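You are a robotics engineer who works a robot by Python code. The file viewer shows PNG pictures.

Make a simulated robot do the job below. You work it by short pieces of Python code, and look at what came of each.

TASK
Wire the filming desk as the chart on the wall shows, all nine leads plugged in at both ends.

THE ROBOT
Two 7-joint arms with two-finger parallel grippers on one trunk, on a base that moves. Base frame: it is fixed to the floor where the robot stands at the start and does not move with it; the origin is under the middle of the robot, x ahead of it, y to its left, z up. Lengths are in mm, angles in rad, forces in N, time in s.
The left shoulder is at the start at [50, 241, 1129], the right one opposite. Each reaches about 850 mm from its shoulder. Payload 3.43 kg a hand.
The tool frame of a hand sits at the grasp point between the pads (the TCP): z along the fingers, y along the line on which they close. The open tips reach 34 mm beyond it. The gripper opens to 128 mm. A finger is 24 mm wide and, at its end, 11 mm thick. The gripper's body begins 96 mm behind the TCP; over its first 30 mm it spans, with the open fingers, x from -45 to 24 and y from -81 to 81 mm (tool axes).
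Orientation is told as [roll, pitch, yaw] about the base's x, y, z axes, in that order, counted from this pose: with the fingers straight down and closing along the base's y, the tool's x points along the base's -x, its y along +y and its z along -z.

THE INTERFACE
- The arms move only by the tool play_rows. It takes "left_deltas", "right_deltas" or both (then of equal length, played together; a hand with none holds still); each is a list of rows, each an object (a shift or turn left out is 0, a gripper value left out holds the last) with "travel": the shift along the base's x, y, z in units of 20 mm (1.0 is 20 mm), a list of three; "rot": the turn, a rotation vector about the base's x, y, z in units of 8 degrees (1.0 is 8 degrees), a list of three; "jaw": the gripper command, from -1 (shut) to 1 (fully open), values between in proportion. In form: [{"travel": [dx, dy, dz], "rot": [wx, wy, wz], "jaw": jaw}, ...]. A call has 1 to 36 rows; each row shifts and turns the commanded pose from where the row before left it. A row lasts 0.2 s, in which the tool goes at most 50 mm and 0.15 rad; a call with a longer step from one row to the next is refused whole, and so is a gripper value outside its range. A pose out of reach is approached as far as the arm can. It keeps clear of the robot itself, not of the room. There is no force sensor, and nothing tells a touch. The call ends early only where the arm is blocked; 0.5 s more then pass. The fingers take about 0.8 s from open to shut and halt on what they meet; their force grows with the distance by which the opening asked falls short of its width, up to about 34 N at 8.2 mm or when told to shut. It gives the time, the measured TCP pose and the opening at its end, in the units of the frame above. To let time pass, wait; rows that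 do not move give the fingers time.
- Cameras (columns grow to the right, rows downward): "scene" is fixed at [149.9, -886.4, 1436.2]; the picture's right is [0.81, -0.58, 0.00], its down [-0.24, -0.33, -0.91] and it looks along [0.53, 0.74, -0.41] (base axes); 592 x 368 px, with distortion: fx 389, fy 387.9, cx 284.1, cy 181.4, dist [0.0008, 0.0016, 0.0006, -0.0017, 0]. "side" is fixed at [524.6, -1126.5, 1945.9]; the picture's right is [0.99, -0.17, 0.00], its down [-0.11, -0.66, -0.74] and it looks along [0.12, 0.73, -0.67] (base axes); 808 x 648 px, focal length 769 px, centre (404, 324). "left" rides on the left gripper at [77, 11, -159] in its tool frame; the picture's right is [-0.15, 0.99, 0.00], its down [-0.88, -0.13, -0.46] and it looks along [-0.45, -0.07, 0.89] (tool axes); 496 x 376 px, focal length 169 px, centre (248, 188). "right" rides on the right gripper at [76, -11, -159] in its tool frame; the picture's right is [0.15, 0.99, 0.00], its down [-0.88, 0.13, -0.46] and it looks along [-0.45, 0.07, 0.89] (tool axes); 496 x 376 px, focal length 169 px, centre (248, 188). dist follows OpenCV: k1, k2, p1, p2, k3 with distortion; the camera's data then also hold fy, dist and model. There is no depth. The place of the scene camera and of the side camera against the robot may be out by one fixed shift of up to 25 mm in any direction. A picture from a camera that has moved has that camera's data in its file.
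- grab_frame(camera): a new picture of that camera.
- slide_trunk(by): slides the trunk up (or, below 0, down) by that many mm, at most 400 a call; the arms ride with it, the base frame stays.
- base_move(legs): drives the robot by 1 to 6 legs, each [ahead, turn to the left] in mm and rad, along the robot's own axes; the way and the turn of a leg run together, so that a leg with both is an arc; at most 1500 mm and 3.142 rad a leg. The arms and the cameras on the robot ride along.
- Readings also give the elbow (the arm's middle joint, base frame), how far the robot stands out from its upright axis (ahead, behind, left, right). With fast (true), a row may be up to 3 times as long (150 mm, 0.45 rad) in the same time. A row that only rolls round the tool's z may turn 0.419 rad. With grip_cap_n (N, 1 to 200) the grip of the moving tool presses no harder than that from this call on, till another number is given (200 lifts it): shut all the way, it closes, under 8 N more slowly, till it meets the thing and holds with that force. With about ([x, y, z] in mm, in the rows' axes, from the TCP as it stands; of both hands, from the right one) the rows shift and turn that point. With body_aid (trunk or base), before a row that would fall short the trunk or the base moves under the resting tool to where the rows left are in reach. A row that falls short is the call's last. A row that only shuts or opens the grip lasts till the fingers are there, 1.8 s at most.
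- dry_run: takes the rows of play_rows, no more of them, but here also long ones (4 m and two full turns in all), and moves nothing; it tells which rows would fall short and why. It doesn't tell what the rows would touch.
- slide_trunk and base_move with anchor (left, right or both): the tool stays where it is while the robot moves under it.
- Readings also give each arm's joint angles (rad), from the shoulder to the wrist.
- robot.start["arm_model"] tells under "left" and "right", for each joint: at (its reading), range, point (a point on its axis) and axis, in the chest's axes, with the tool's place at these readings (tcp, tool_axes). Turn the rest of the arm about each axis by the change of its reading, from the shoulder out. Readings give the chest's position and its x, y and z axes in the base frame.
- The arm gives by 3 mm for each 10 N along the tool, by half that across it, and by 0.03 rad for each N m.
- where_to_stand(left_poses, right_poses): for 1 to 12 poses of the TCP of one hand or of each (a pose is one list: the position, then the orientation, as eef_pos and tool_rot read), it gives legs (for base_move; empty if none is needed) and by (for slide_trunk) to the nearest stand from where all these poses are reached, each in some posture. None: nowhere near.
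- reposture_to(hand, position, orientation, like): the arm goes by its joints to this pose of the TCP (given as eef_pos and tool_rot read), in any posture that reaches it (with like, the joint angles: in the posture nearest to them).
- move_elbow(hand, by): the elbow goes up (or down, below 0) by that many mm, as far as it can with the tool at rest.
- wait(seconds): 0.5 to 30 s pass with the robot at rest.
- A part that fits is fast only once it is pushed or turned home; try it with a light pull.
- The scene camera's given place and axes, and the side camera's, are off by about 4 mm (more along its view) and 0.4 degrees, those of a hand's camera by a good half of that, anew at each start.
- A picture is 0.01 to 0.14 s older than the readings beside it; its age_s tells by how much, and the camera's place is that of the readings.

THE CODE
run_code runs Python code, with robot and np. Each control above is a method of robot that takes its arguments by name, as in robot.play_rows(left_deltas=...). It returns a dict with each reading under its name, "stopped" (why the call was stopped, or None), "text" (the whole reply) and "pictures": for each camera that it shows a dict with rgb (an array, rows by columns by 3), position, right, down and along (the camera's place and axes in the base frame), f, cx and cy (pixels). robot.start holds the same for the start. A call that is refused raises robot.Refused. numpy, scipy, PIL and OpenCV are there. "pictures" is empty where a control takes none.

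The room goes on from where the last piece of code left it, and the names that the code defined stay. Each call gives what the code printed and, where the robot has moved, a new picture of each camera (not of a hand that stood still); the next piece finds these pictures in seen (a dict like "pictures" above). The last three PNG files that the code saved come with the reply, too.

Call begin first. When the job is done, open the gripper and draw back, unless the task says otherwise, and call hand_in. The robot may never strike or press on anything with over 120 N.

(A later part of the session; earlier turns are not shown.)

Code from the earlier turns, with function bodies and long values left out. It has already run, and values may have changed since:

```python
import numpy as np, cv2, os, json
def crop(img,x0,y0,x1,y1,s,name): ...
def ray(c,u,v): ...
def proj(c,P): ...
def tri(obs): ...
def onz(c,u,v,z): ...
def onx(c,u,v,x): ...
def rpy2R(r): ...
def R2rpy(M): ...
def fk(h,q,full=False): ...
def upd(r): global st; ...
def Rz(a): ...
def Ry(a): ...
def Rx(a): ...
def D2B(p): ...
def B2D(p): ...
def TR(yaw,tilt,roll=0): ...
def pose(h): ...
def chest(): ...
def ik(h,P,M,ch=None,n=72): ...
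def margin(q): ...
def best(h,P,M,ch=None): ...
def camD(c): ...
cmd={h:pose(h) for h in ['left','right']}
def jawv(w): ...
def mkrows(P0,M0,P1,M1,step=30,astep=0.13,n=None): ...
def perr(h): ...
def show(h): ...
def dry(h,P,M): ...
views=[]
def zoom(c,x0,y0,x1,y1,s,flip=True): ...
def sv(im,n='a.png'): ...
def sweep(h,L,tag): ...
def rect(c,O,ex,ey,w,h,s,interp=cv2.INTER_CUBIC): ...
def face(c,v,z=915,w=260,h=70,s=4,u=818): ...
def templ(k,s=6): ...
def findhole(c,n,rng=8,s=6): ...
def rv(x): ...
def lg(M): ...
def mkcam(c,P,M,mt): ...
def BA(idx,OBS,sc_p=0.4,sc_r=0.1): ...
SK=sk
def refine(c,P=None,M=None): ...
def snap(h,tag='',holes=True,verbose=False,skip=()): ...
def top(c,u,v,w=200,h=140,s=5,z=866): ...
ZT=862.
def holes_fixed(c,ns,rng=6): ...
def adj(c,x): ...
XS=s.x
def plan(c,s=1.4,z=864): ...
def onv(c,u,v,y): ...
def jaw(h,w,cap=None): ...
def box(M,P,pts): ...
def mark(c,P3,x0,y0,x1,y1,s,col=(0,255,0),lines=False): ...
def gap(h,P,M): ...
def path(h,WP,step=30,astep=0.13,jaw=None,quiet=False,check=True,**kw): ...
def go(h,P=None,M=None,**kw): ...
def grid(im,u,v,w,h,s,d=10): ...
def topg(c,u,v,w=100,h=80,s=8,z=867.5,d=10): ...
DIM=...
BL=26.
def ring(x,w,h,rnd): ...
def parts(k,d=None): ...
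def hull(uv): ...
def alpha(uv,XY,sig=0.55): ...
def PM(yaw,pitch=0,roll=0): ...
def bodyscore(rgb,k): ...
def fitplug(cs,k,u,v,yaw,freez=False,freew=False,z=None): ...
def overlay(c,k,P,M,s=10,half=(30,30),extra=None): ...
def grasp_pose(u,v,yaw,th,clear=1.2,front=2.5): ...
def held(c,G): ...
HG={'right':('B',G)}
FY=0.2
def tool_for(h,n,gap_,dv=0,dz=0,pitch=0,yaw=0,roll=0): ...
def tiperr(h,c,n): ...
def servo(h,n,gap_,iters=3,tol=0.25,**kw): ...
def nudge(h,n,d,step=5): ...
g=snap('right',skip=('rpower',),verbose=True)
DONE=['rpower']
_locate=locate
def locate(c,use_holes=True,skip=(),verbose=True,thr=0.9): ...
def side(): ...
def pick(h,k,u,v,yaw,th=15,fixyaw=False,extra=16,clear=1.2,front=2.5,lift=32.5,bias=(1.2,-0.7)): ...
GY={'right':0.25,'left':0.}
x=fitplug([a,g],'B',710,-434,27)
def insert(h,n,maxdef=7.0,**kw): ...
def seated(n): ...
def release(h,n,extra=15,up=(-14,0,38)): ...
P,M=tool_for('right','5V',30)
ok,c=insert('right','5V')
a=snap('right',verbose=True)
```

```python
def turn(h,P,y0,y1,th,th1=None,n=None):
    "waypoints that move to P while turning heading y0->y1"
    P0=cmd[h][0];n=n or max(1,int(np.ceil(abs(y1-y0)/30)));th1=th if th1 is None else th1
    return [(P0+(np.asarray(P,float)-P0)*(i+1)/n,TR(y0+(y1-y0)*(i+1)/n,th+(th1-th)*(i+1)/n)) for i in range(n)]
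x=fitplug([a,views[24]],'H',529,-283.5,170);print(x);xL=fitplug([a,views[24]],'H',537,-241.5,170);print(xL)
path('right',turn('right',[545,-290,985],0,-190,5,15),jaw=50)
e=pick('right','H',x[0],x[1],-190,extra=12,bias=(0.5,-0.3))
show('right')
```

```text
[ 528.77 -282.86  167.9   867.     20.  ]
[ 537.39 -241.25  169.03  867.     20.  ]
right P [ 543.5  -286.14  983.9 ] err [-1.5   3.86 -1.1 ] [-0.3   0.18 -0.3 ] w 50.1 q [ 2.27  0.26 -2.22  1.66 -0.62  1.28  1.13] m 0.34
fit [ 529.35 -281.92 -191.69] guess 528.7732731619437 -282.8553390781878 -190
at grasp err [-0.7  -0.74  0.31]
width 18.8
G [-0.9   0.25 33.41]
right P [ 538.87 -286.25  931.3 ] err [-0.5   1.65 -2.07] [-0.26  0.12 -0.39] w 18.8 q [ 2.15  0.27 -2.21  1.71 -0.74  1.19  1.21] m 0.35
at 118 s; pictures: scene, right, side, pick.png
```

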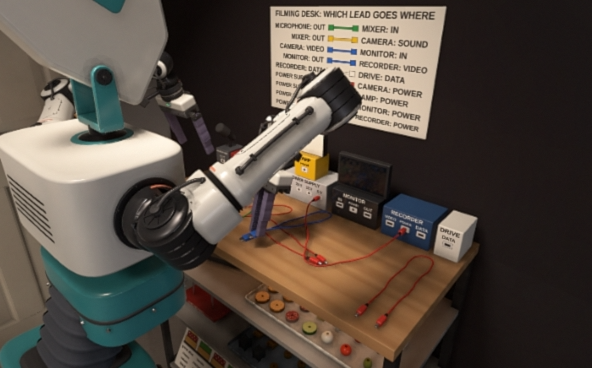

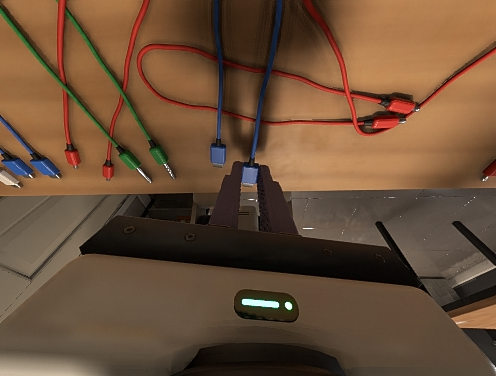

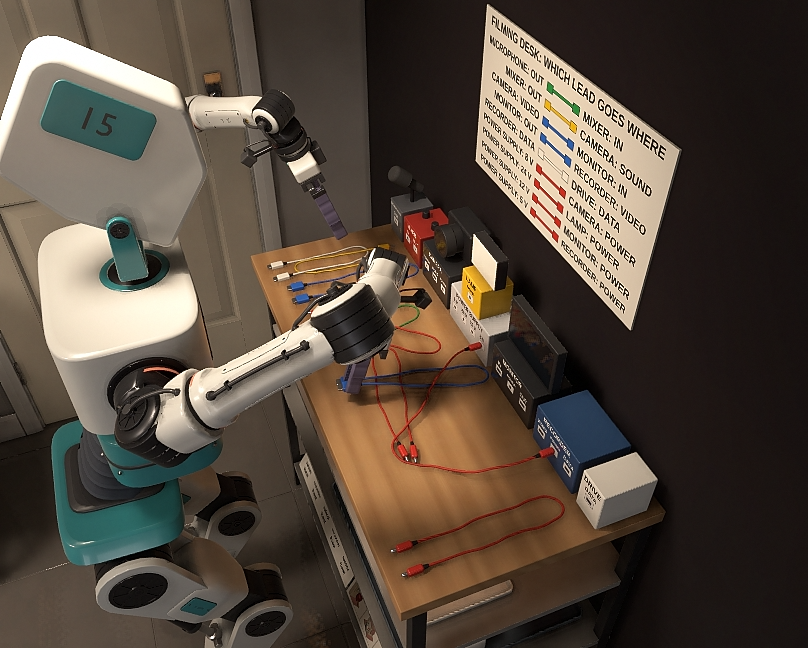

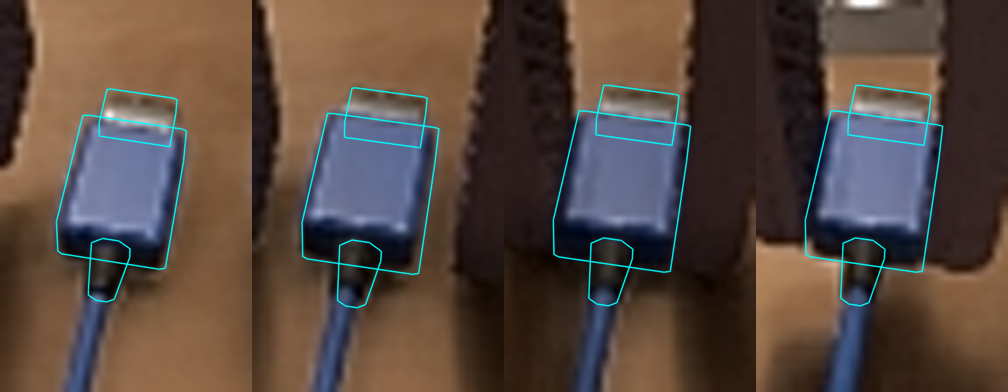

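```python
DIM['H'][0]=19.2
P,M=tool_for('right','rvideo',30)
go('right',[560,-300,990],None,step=15,quiet=True)
path('right',turn('right',[680,-450,985],-191,0,15)+[(P+[0,0,15],M),(P,M)],step=20,astep=0.12)
c=snap('right');sv(np.hstack([overlay(c,'H',*held(c,HG['right'][1]),s=8,half=(25,30)),overlay(side(),'H',*held(c,HG['right'][1]),s=8,half=(30,30))]))
```

```text
right P [ 734.98 -507.62  928.6 ] err [-2.83  3.43 -3.53] [ 0.11 -0.18 -0.23] w 18.8 q [ 1.91  0.8  -1.98  1.51 -1.5   1.22 -2.44] m 0.56
at 127 s; pictures: scene, right, side, a.png
```

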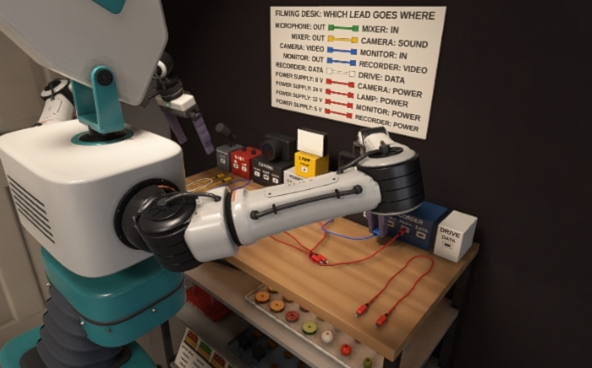

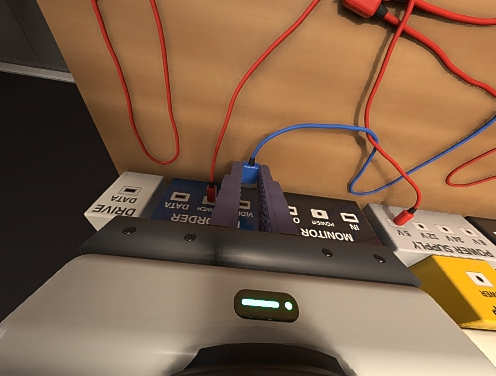

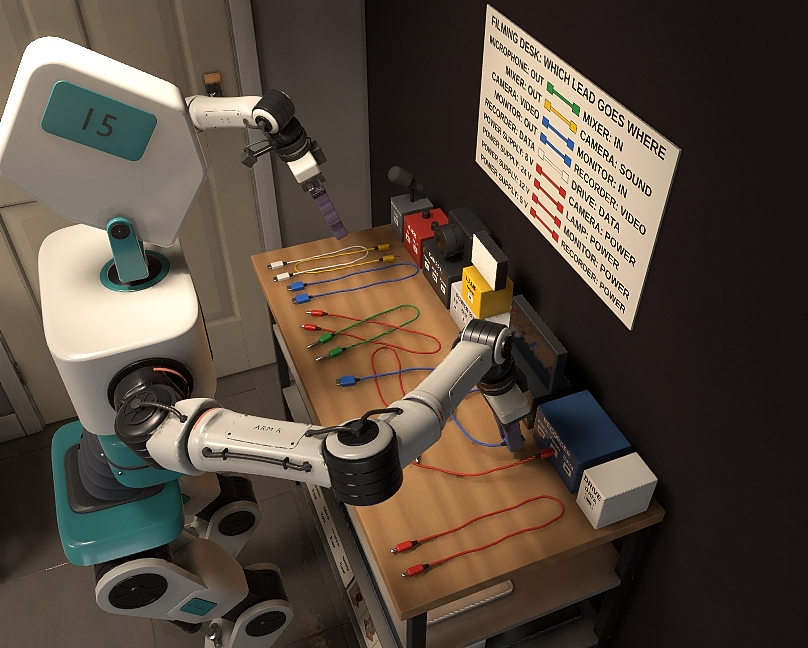

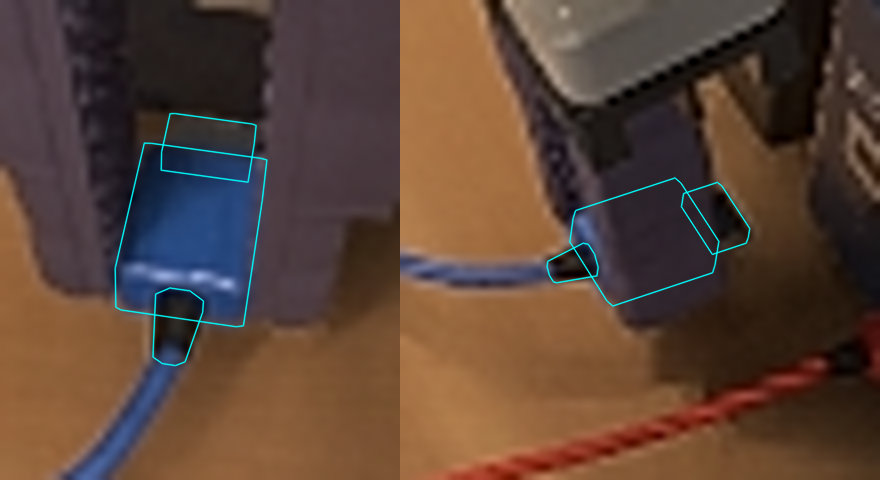

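```python
def sync(h,c=None):
    c=c or snap(h);cmd[h]=(c['T'][0].copy(),c['T'][1].copy());return c
sync('right',c)
ok,c=insert('right','rvideo')
if ok: release('right','rvideo',extra=12)
```

```text
start [-6.6   1.13 -0.  ] [ 0.01 -0.24 -0.06] 6
pre [-3.57 -0.64  0.08] base [-0.25  0.85  0.17]
-0.9,-0.5,1.2|-0.3 0.2,-0.6,1.2|0.6 1.0,-0.4,1.2|1.6 1.3,-0.3,1.2|3.2 2.8,-0.1,1.3|3.6 3.4,-0.1,1.2|4.9 6.7,-0.1,1.1|3.6 7.8,-0.1,1.1|4.5 7.8,-0.1,1.1|6.3 ypr [-0.   -1.27 -0.2 ] w 18.8 HOME
pull [ 7.8  -0.08  1.16] [ 1.13  0.05 -0.43]
at 135 s; pictures: scene, right, side, seat.png
```

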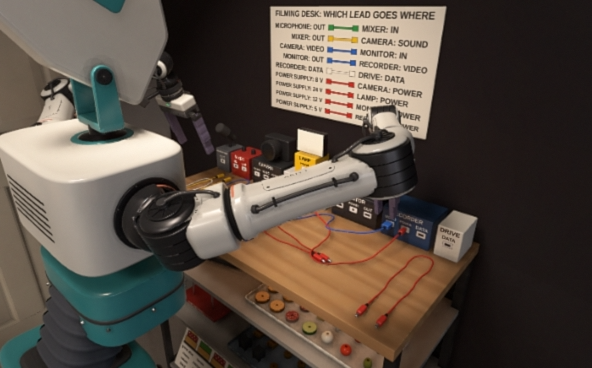

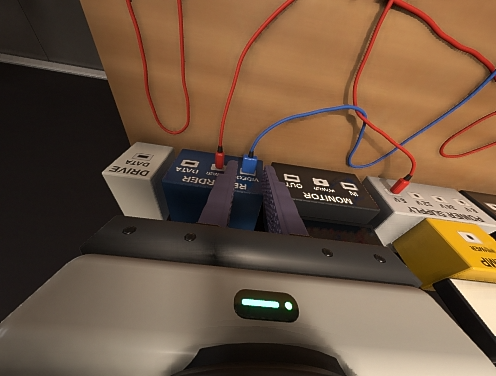

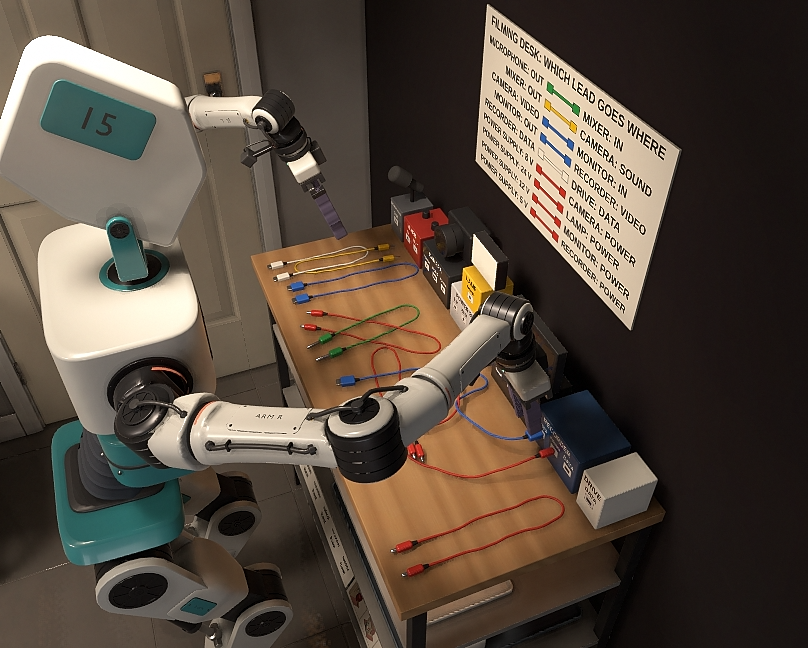

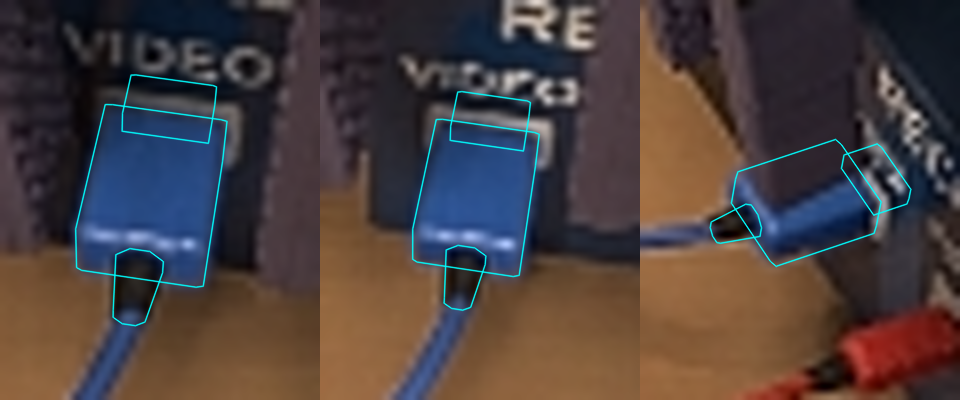

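```python
go('right',[700,-450,1010],TR(0,15),quiet=True)
go('right',[640,-290,1000],TR(0,5),quiet=True,jaw=100)
a=sync('right');x=fitplug(a,'H',537,-241.5,170);print(x)
path('right',turn('right',[548,-245,985],0,-190,5,15),jaw=50)
e=pick('right','H',x[0],x[1],-191,extra=14,bias=(1.4,-1.1))
P,M=tool_for('right','mout',30)
go('right',[560,-260,995],None,step=15,quiet=True)
path('right',turn('right',[680,-400,1000],-191,0,15)+[(P+[0,0,25],M),(P,M)],step=20,astep=0.12)
c=sync('right');sv(np.hstack([overlay(c,'H',*held(c,HG['right'][1]),s=8,half=(25,30)),overlay(side(),'H',*held(c,HG['right'][1]),s=8,half=(30,30))]))
```

```text
[ 537.19 -241.78  169.17  867.     19.2 ]
right P [ 545.43 -245.61  985.6 ] err [-2.57 -0.61  0.6 ] [ 0.1  -0.06 -0.25] w 49.9 q [ 2.27  0.13 -2.23  1.56 -0.54  1.27  1.12] m 0.34
fit [ 536.85 -240.74 -191.81] guess 537.1934306087379 -241.77824008919254 -191
at grasp err [ 0.62 -0.62  1.98]
width 18.7
G [-2.45  0.25 37.05]
right P [ 732.98 -445.35  936.  ] err [-2.19 -2.21  0.76] [ 0.17 -0.47 -0.56] w 18.8 q [ 1.91  0.67 -1.96  1.53 -1.5   1.23 -2.29] m 0.61
at 159 s; pictures: scene, right, side, pick.png, a.png
```

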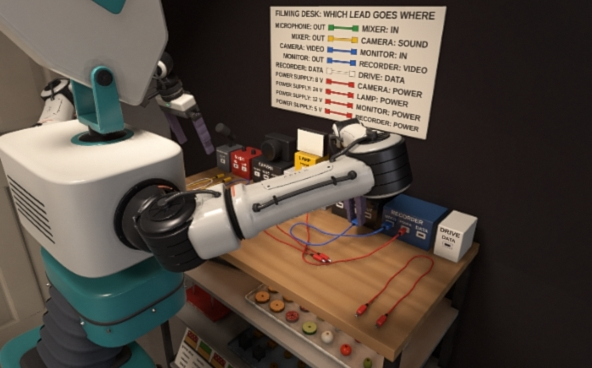

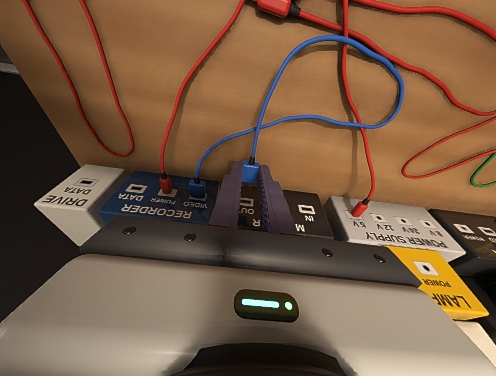

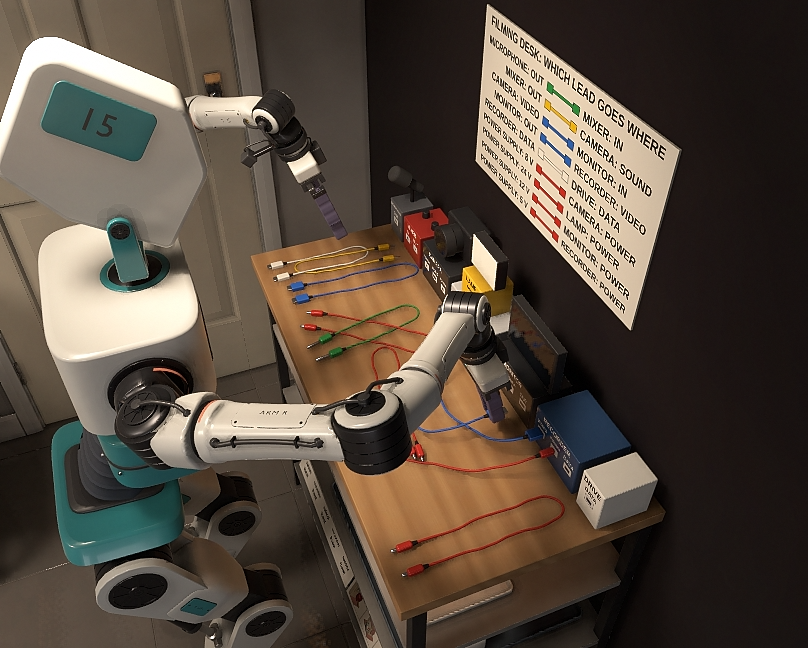

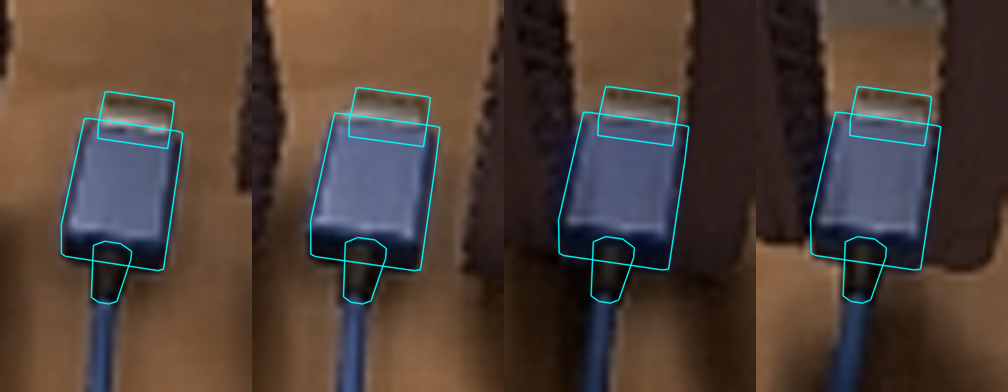

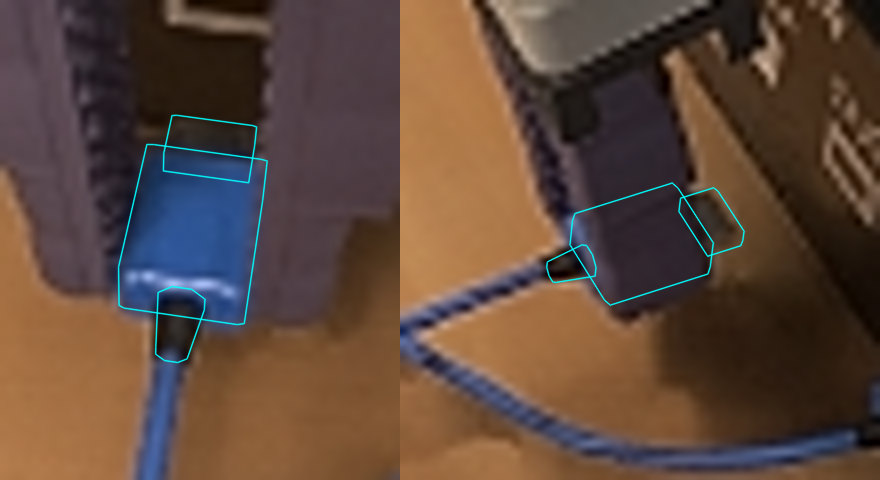

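```python
ok,c=insert('right','mout',dz=-0.7)
if ok: release('right','mout',extra=12)
```

```text
start [-5.8   0.62 -0.77] [ 0.25 -0.16  0.11] 7
pre [-4.53 -0.41 -1.65] base [ 0.01  0.19 -0.47]
-2.2,0.2,-0.8|0.4 0.5,0.4,-1.1|-0.3 1.8,0.3,-0.5|0.4 2.8,0.3,-0.5|1.2 3.6,0.4,-0.5|2.2 4.6,0.4,-0.5|3.1 5.5,0.4,-0.6|4.1 8.0,0.6,-0.6|3.6 9.8,0.6,-0.6|3.8 10.0,0.6,-0.7|5.5 ypr [ 0.26 -1.4  -0.06] w 18.7 HOME
pull [10.03  0.61 -0.55] [ 1.23  0.04 -0.35]
at 169 s; pictures: scene, right, side, seat.png
```

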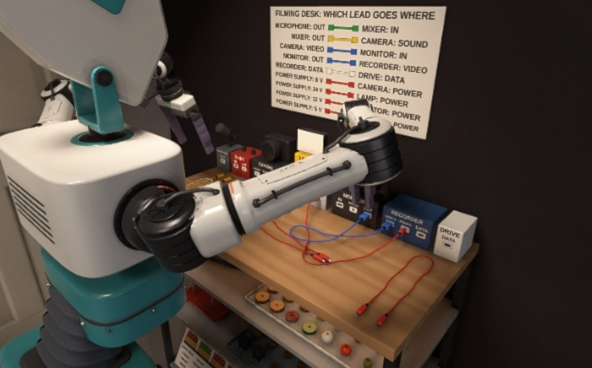

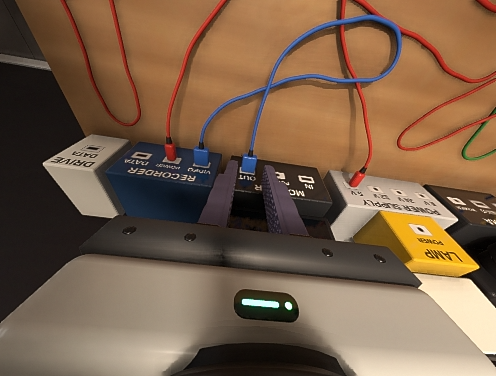

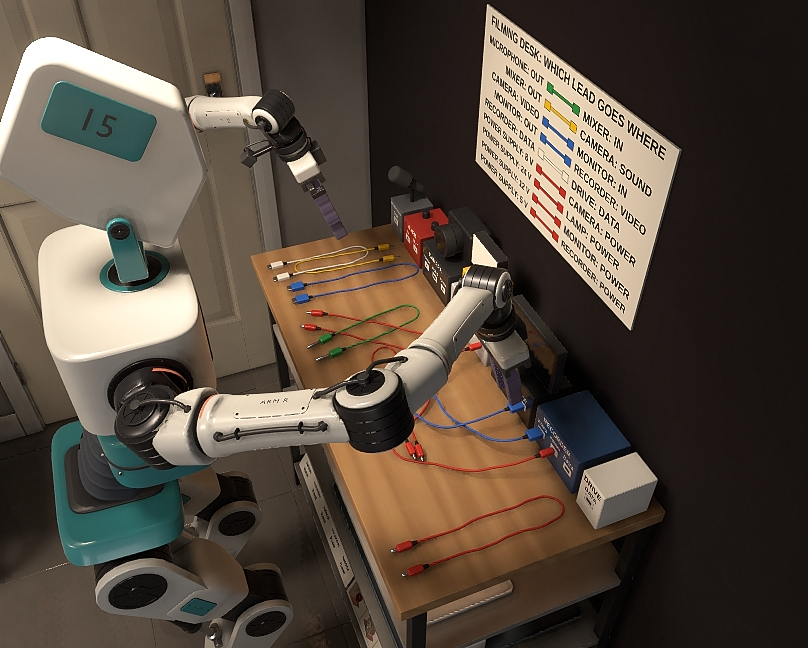

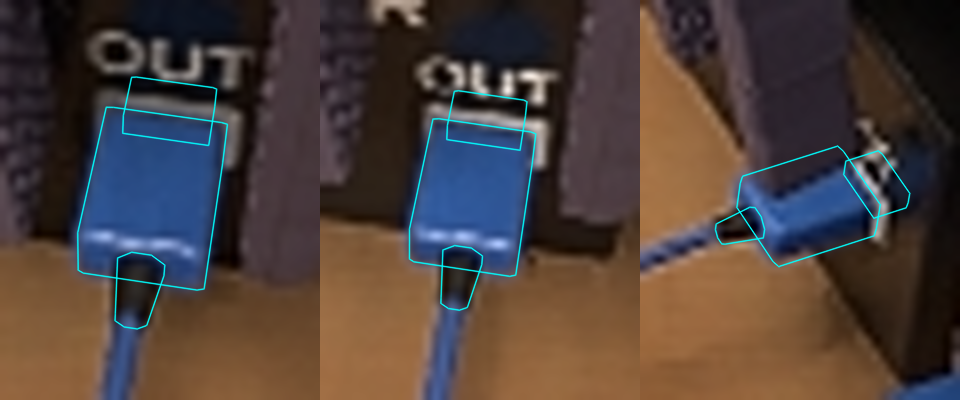

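```python
go('right',[700,-400,1020],TR(0,15),quiet=True)
go('right',[670,-330,1030],TR(0,3),quiet=True,jaw=128)
a=sync('right')
sv(topg(a,620,-300,w=440,h=300,s=2.6,d=20))
```

```text
at 172 s; pictures: scene, right, side, a.png
```

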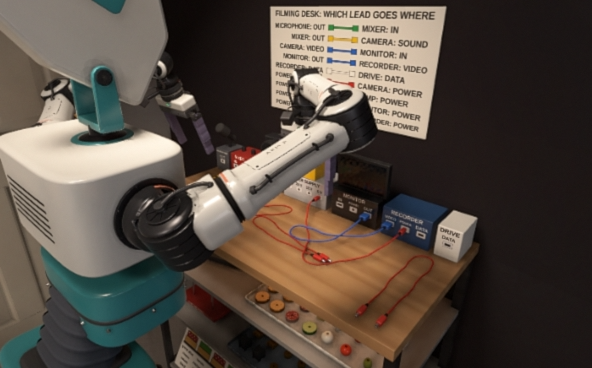

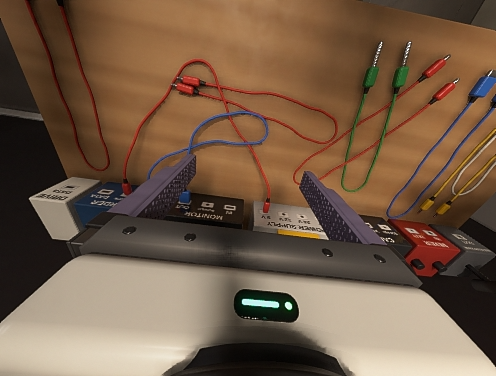

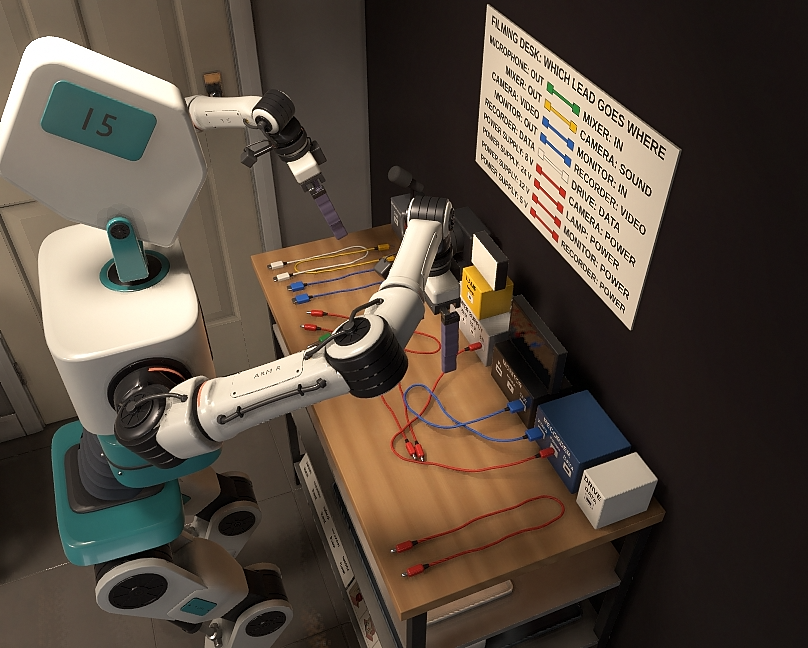

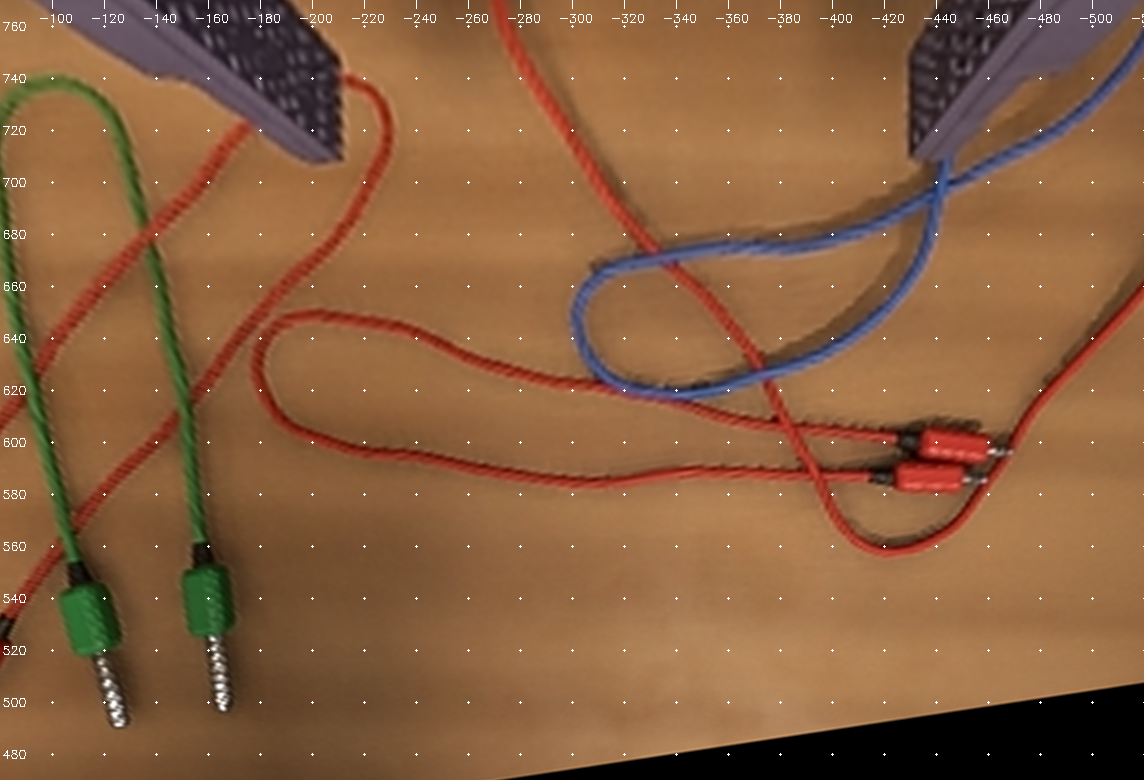

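```python
def cable_grip(h,u,v,yaw,op=20,clear=0.3,th=0):
    P=np.array([u,v,ZT+34+clear]);M=TR(yaw,th)
    go(h,P+[0,0,20],M,jaw=op,step=20,quiet=True);b=sync(h)
    go(h,P,M,step=6,quiet=True,check=False);c=snap(h);print('err',c['T'][0]-P)
    w=jaw(h,0);print('w',w);return b,c,w
path('right',turn('right',[589,-350,960],0,-90,3,0),jaw=20)
b,c,w=cable_grip('right',589,-350,-90)
if w>1.5:
    path('right',[([588,-340,903],None),([580,-262,908],None),([548,-235,905],None),([540,-230,898],None)],step=10)
d=snap('right')
sv(np.hstack([zoom(v,170,100,330,220,4) for v in (c,d)]))
```

```text
right P [ 590.08 -350.1   960.  ] err [ 1.08 -0.1   0.  ] [ 0.11  0.17 -0.01] w 20.1 q [ 2.15  0.51 -2.09  1.81 -1.1   1.28 -0.47] m 0.48
err [-0.04 -0.68  1.44]
w 2.3
right P [ 540.19 -229.41  896.4 ] err [ 0.19  0.59 -1.6 ] [-0.12 -0.29 -0.18] w 0.0 q [ 2.05  0.15 -2.06  1.8  -1.16  1.11 -0.13] m 0.50
at 182 s; pictures: scene, right, side, a.png
```

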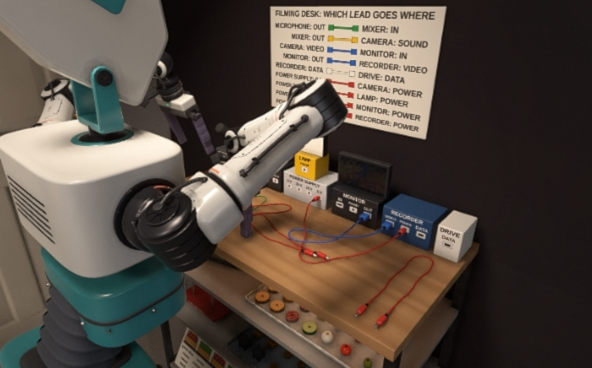

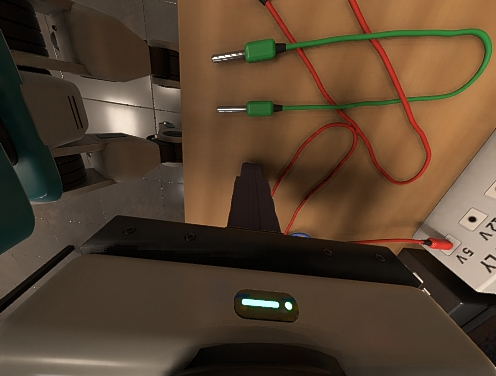

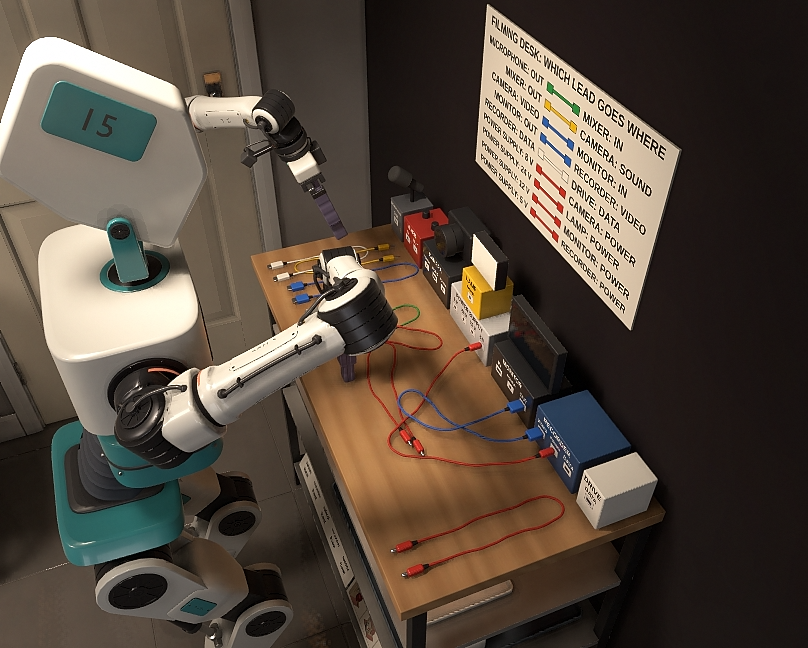

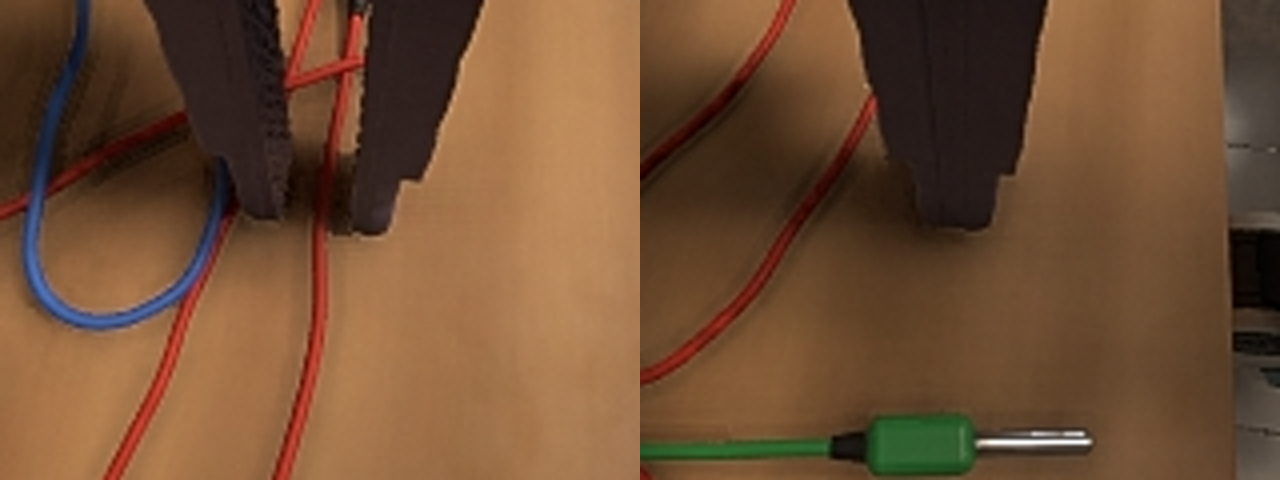

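```python
P=cmd['right'][0].copy()
for z in [899,898,897,896,895,894,893,892.5,894,896,898,900]:
    go('right',[P[0],P[1],z],None,quiet=True,check=False,step=3);c=snap('right');print(z,c['tcp'][0][2],'%.2f'%c['T'][0][2],c['nh'])
go('right',[660,-330,1000],TR(-45,0),jaw=128,quiet=True);go('right',[670,-330,1030],TR(0,3),quiet=True)
a=sync('right')
sv(topg(a,620,-300,w=440,h=300,s=2.6,d=20))
```

```text
899 898.9 898.98 1
898 897.0 897.78 1
897 897.4 897.08 1
896 895.3 895.97 1
895 893.2 894.48 1
894 892.8 894.12 1
893 892.8 894.12 1
892.5 892.8 894.10 1
894 892.8 894.08 1
896 894.8 895.53 1
898 897.7 897.86 1
900 899.8 899.95 1
at 191 s; pictures: scene, right, side, a.png
```

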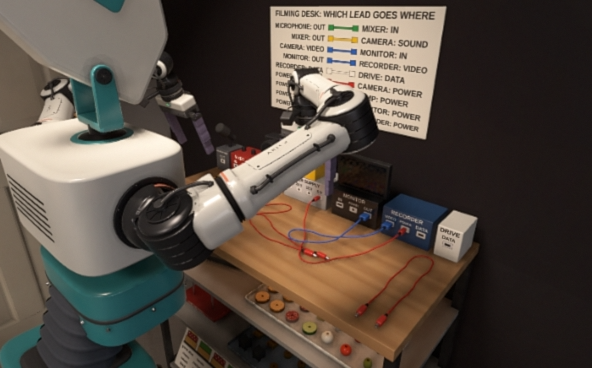

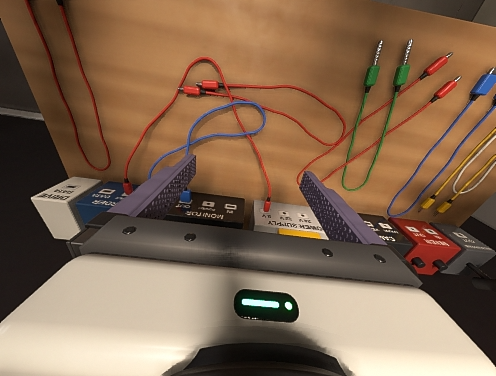

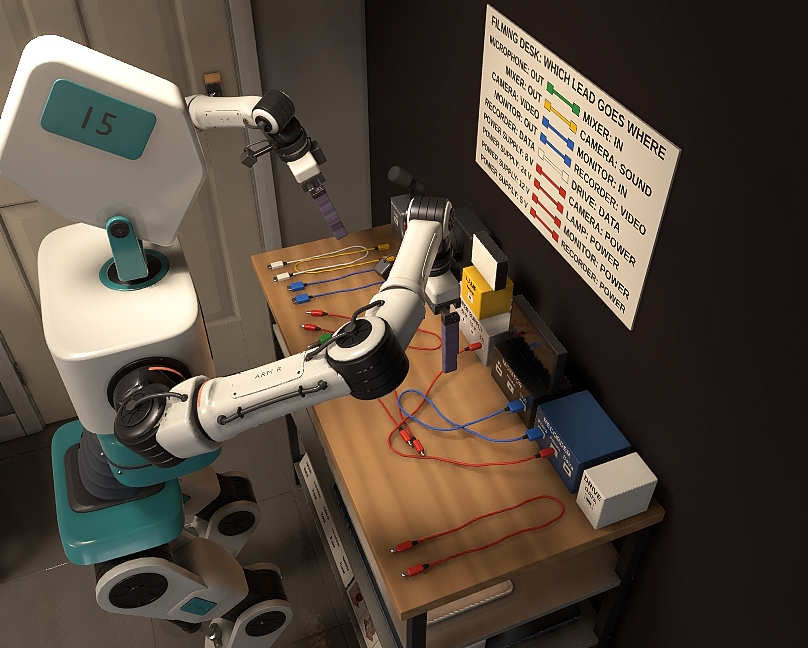

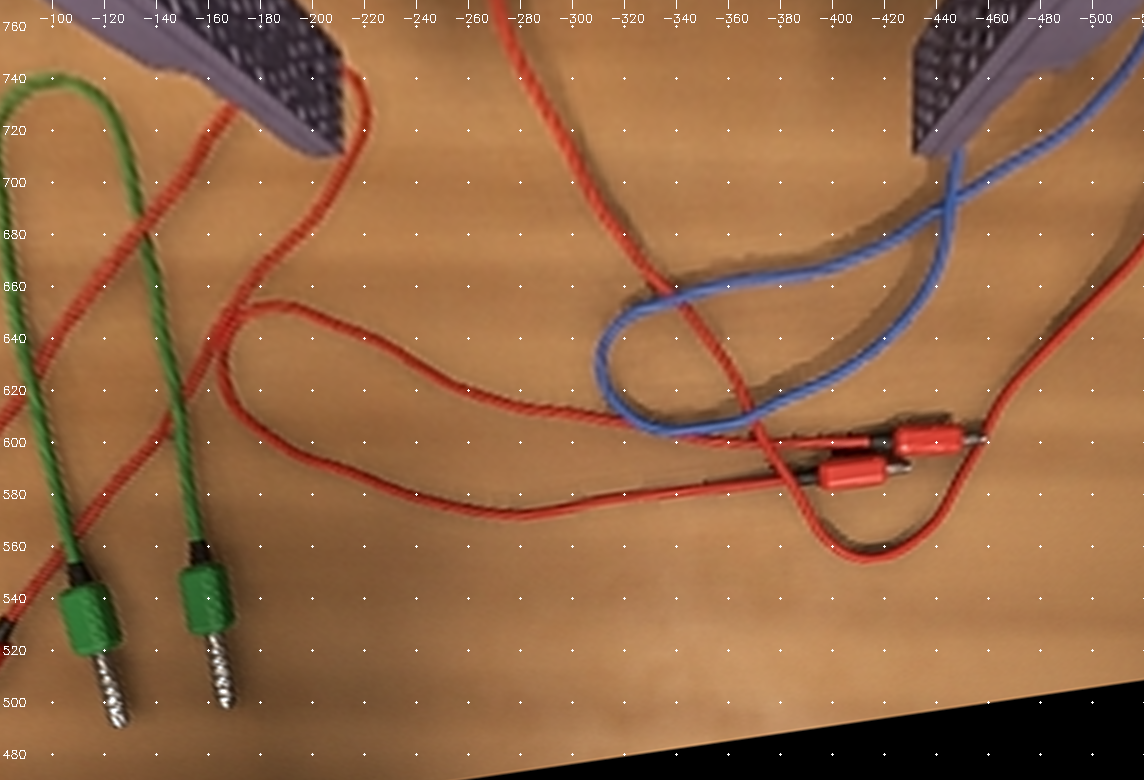

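```python
path('right',turn('right',[578,-315,960],0,-98,3,0),jaw=20,quiet=True)
b,c,w=cable_grip('right',578,-315,-98,clear=-1.6)
if w>2.6:
    path('right',[([577,-305,900],None),([566,-225,905],TR(-98,0))],step=8)
    d=snap('right');s_=side()
    sv(np.hstack([zoom(v,170,100,330,220,4) for v in (c,d)]))
```

```text
err [-0.02  0.48 -0.44]
w 2.5
at 198 s; pictures: scene, right, side
```

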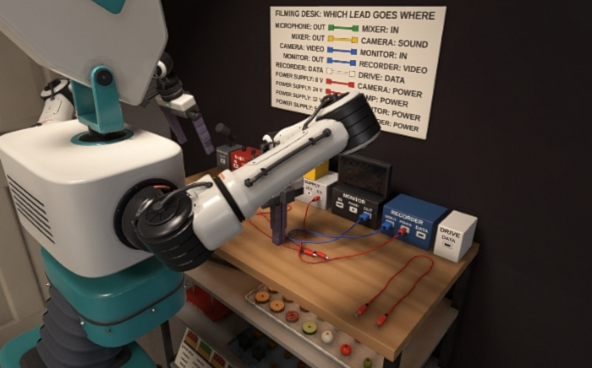

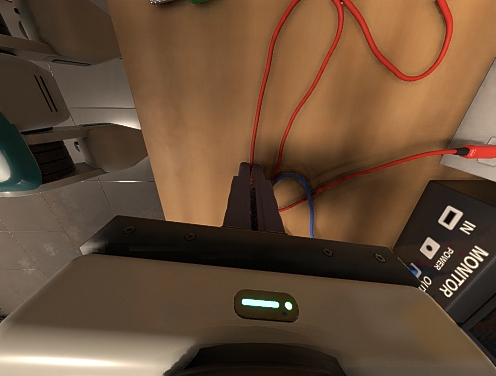

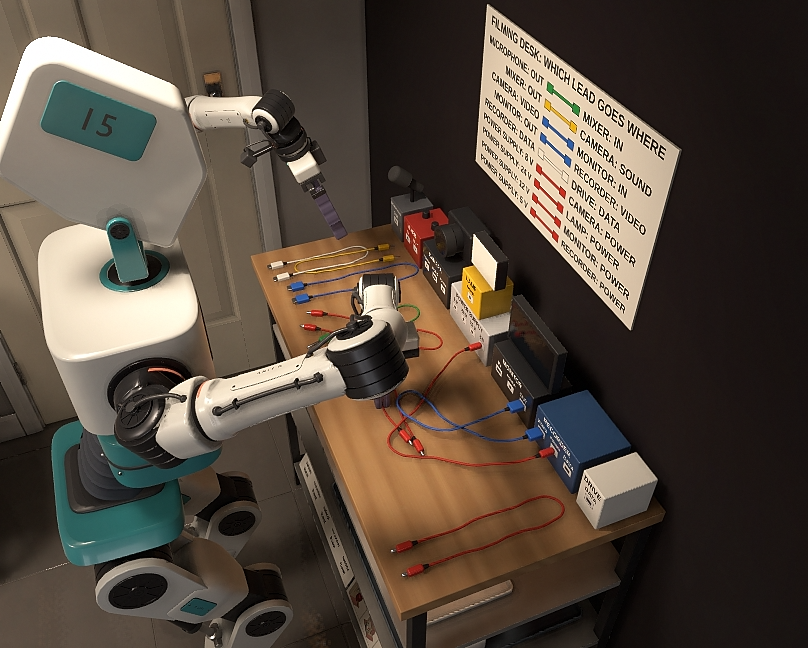

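```python
path('right',[([577,-308,898],None),([570,-265,901],None)],step=6)
d=snap('right')
path('right',[([560,-222,903],None)],step=6)
e=snap('right');s_=side()
sv(np.hstack([zoom(v,170,100,330,220,3) for v in (d,e)]));sv(plan(s_),'b.png')
```

```text
right P [ 569.89 -263.87  901.1 ] err [-0.11  1.13  0.1 ] [ 0.22 -0.09 -0.26] w 2.5 q [ 2.03  0.25 -2.09  1.76 -1.17  1.13 -0.12] m 0.48
right P [ 561.57 -220.58  901.9 ] err [ 1.57  1.42 -1.1 ] [ 0.22 -0.09 -0.26] w 2.5 q [ 2.01  0.13 -2.04  1.7  -1.15  1.14 -0.05] m 0.52
at 203 s; pictures: scene, right, side, a.png, b.png
```

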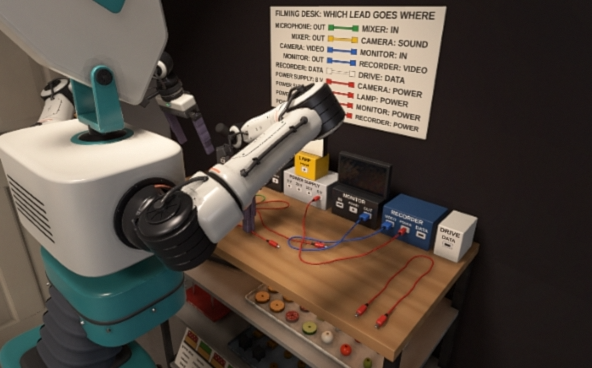

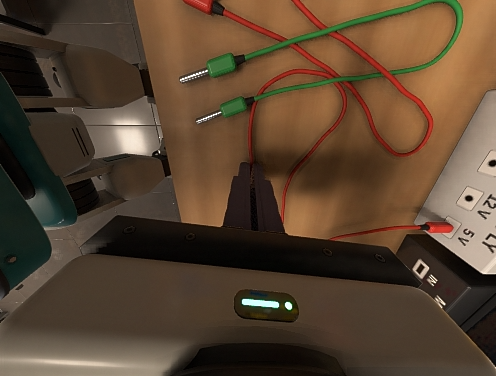

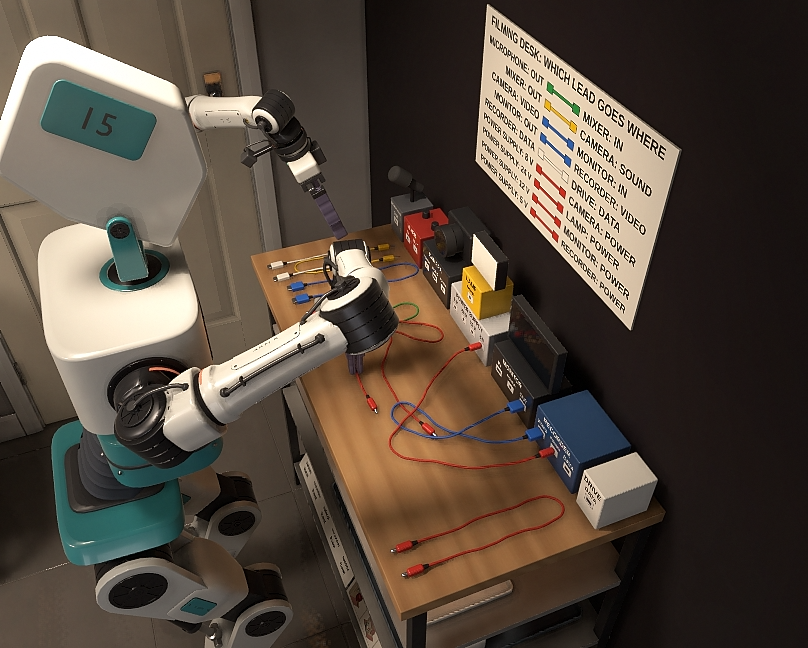

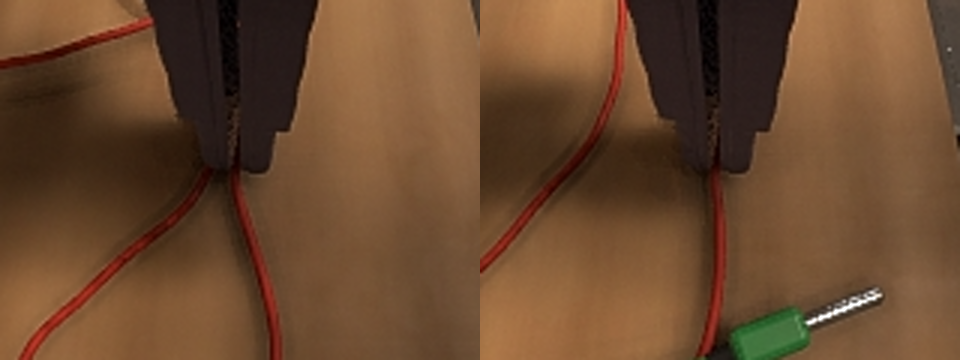

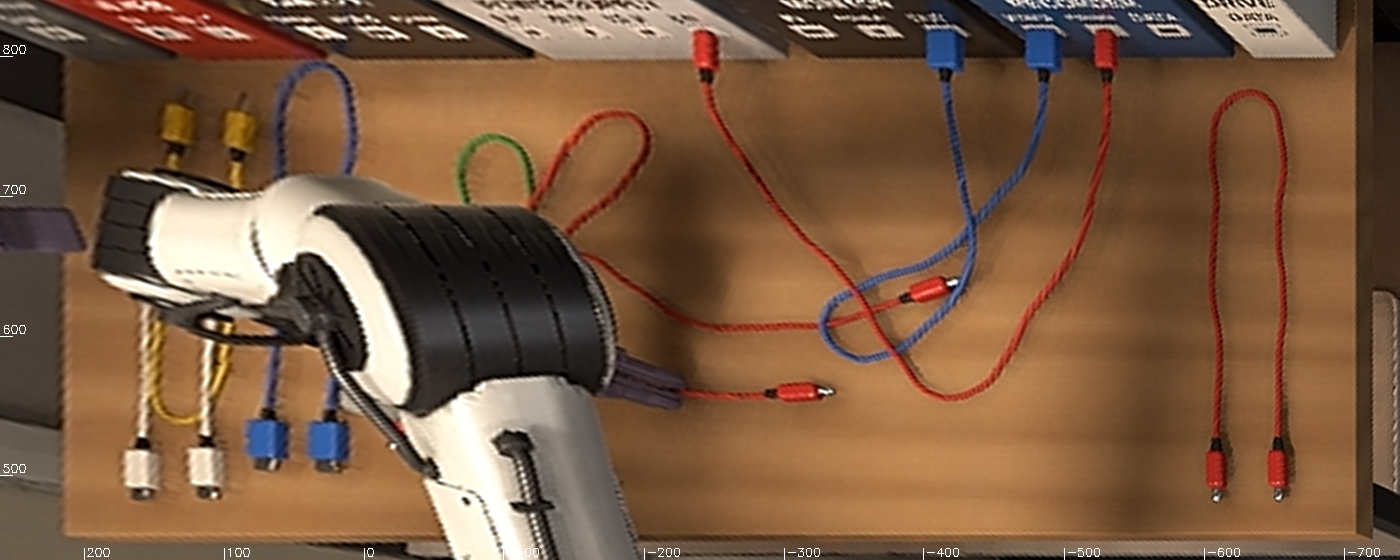

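```python
go('right',cmd['right'][0]+[0,0,-5],None,quiet=True,step=5);jaw('right',22)
go('right',cmd['right'][0]+[0,0,40],None,quiet=True,step=15)
go('right',[560,-315,960],TR(-90,10),quiet=True,jaw=60)
a=sync('right');x=fitplug(a,'B',560,-310,-90);print(x);sv(topg(a,570,-300,w=140,h=90,s=6),'b.png')
e=pick('right','B',x[0],x[1],x[2],clear=0,bias=(1.6,-0.8))
P,M=tool_for('right','24V',30)
go('right',[570,-300,975],None,step=15,quiet=True)
path('right',turn('right',[690,-225,975],-90,0,15)+[(P+[0,0,20],M),(P,M)],step=20,astep=0.12)
c=sync('right');sv(np.hstack([overlay(c,'B',*held(c,HG['right'][1]),s=8,half=(25,30)),overlay(side(),'B',*held(c,HG['right'][1]),s=8,half=(30,30))]))
```

```text
[ 551.26 -326.22  -82.16  867.5    11.  ]
fit [ 550.27 -325.56  -82.83] guess 551.2604731725091 -326.2224563714513 -82.16166504209565
at grasp err [ 0.42  0.65 -0.62]
width 11.3
G [-3.59  0.25 32.64]
right P [ 733.24 -197.34  929.1 ] err [-1.11  0.16 -1.55] [-0.22 -0.36 -0.03] w 11.3 q [ 1.84 -0.02 -1.93  1.1  -1.4   1.26 -2.05] m 0.39
at 217 s; pictures: scene, right, side, b.png, pick.png, a.png
```

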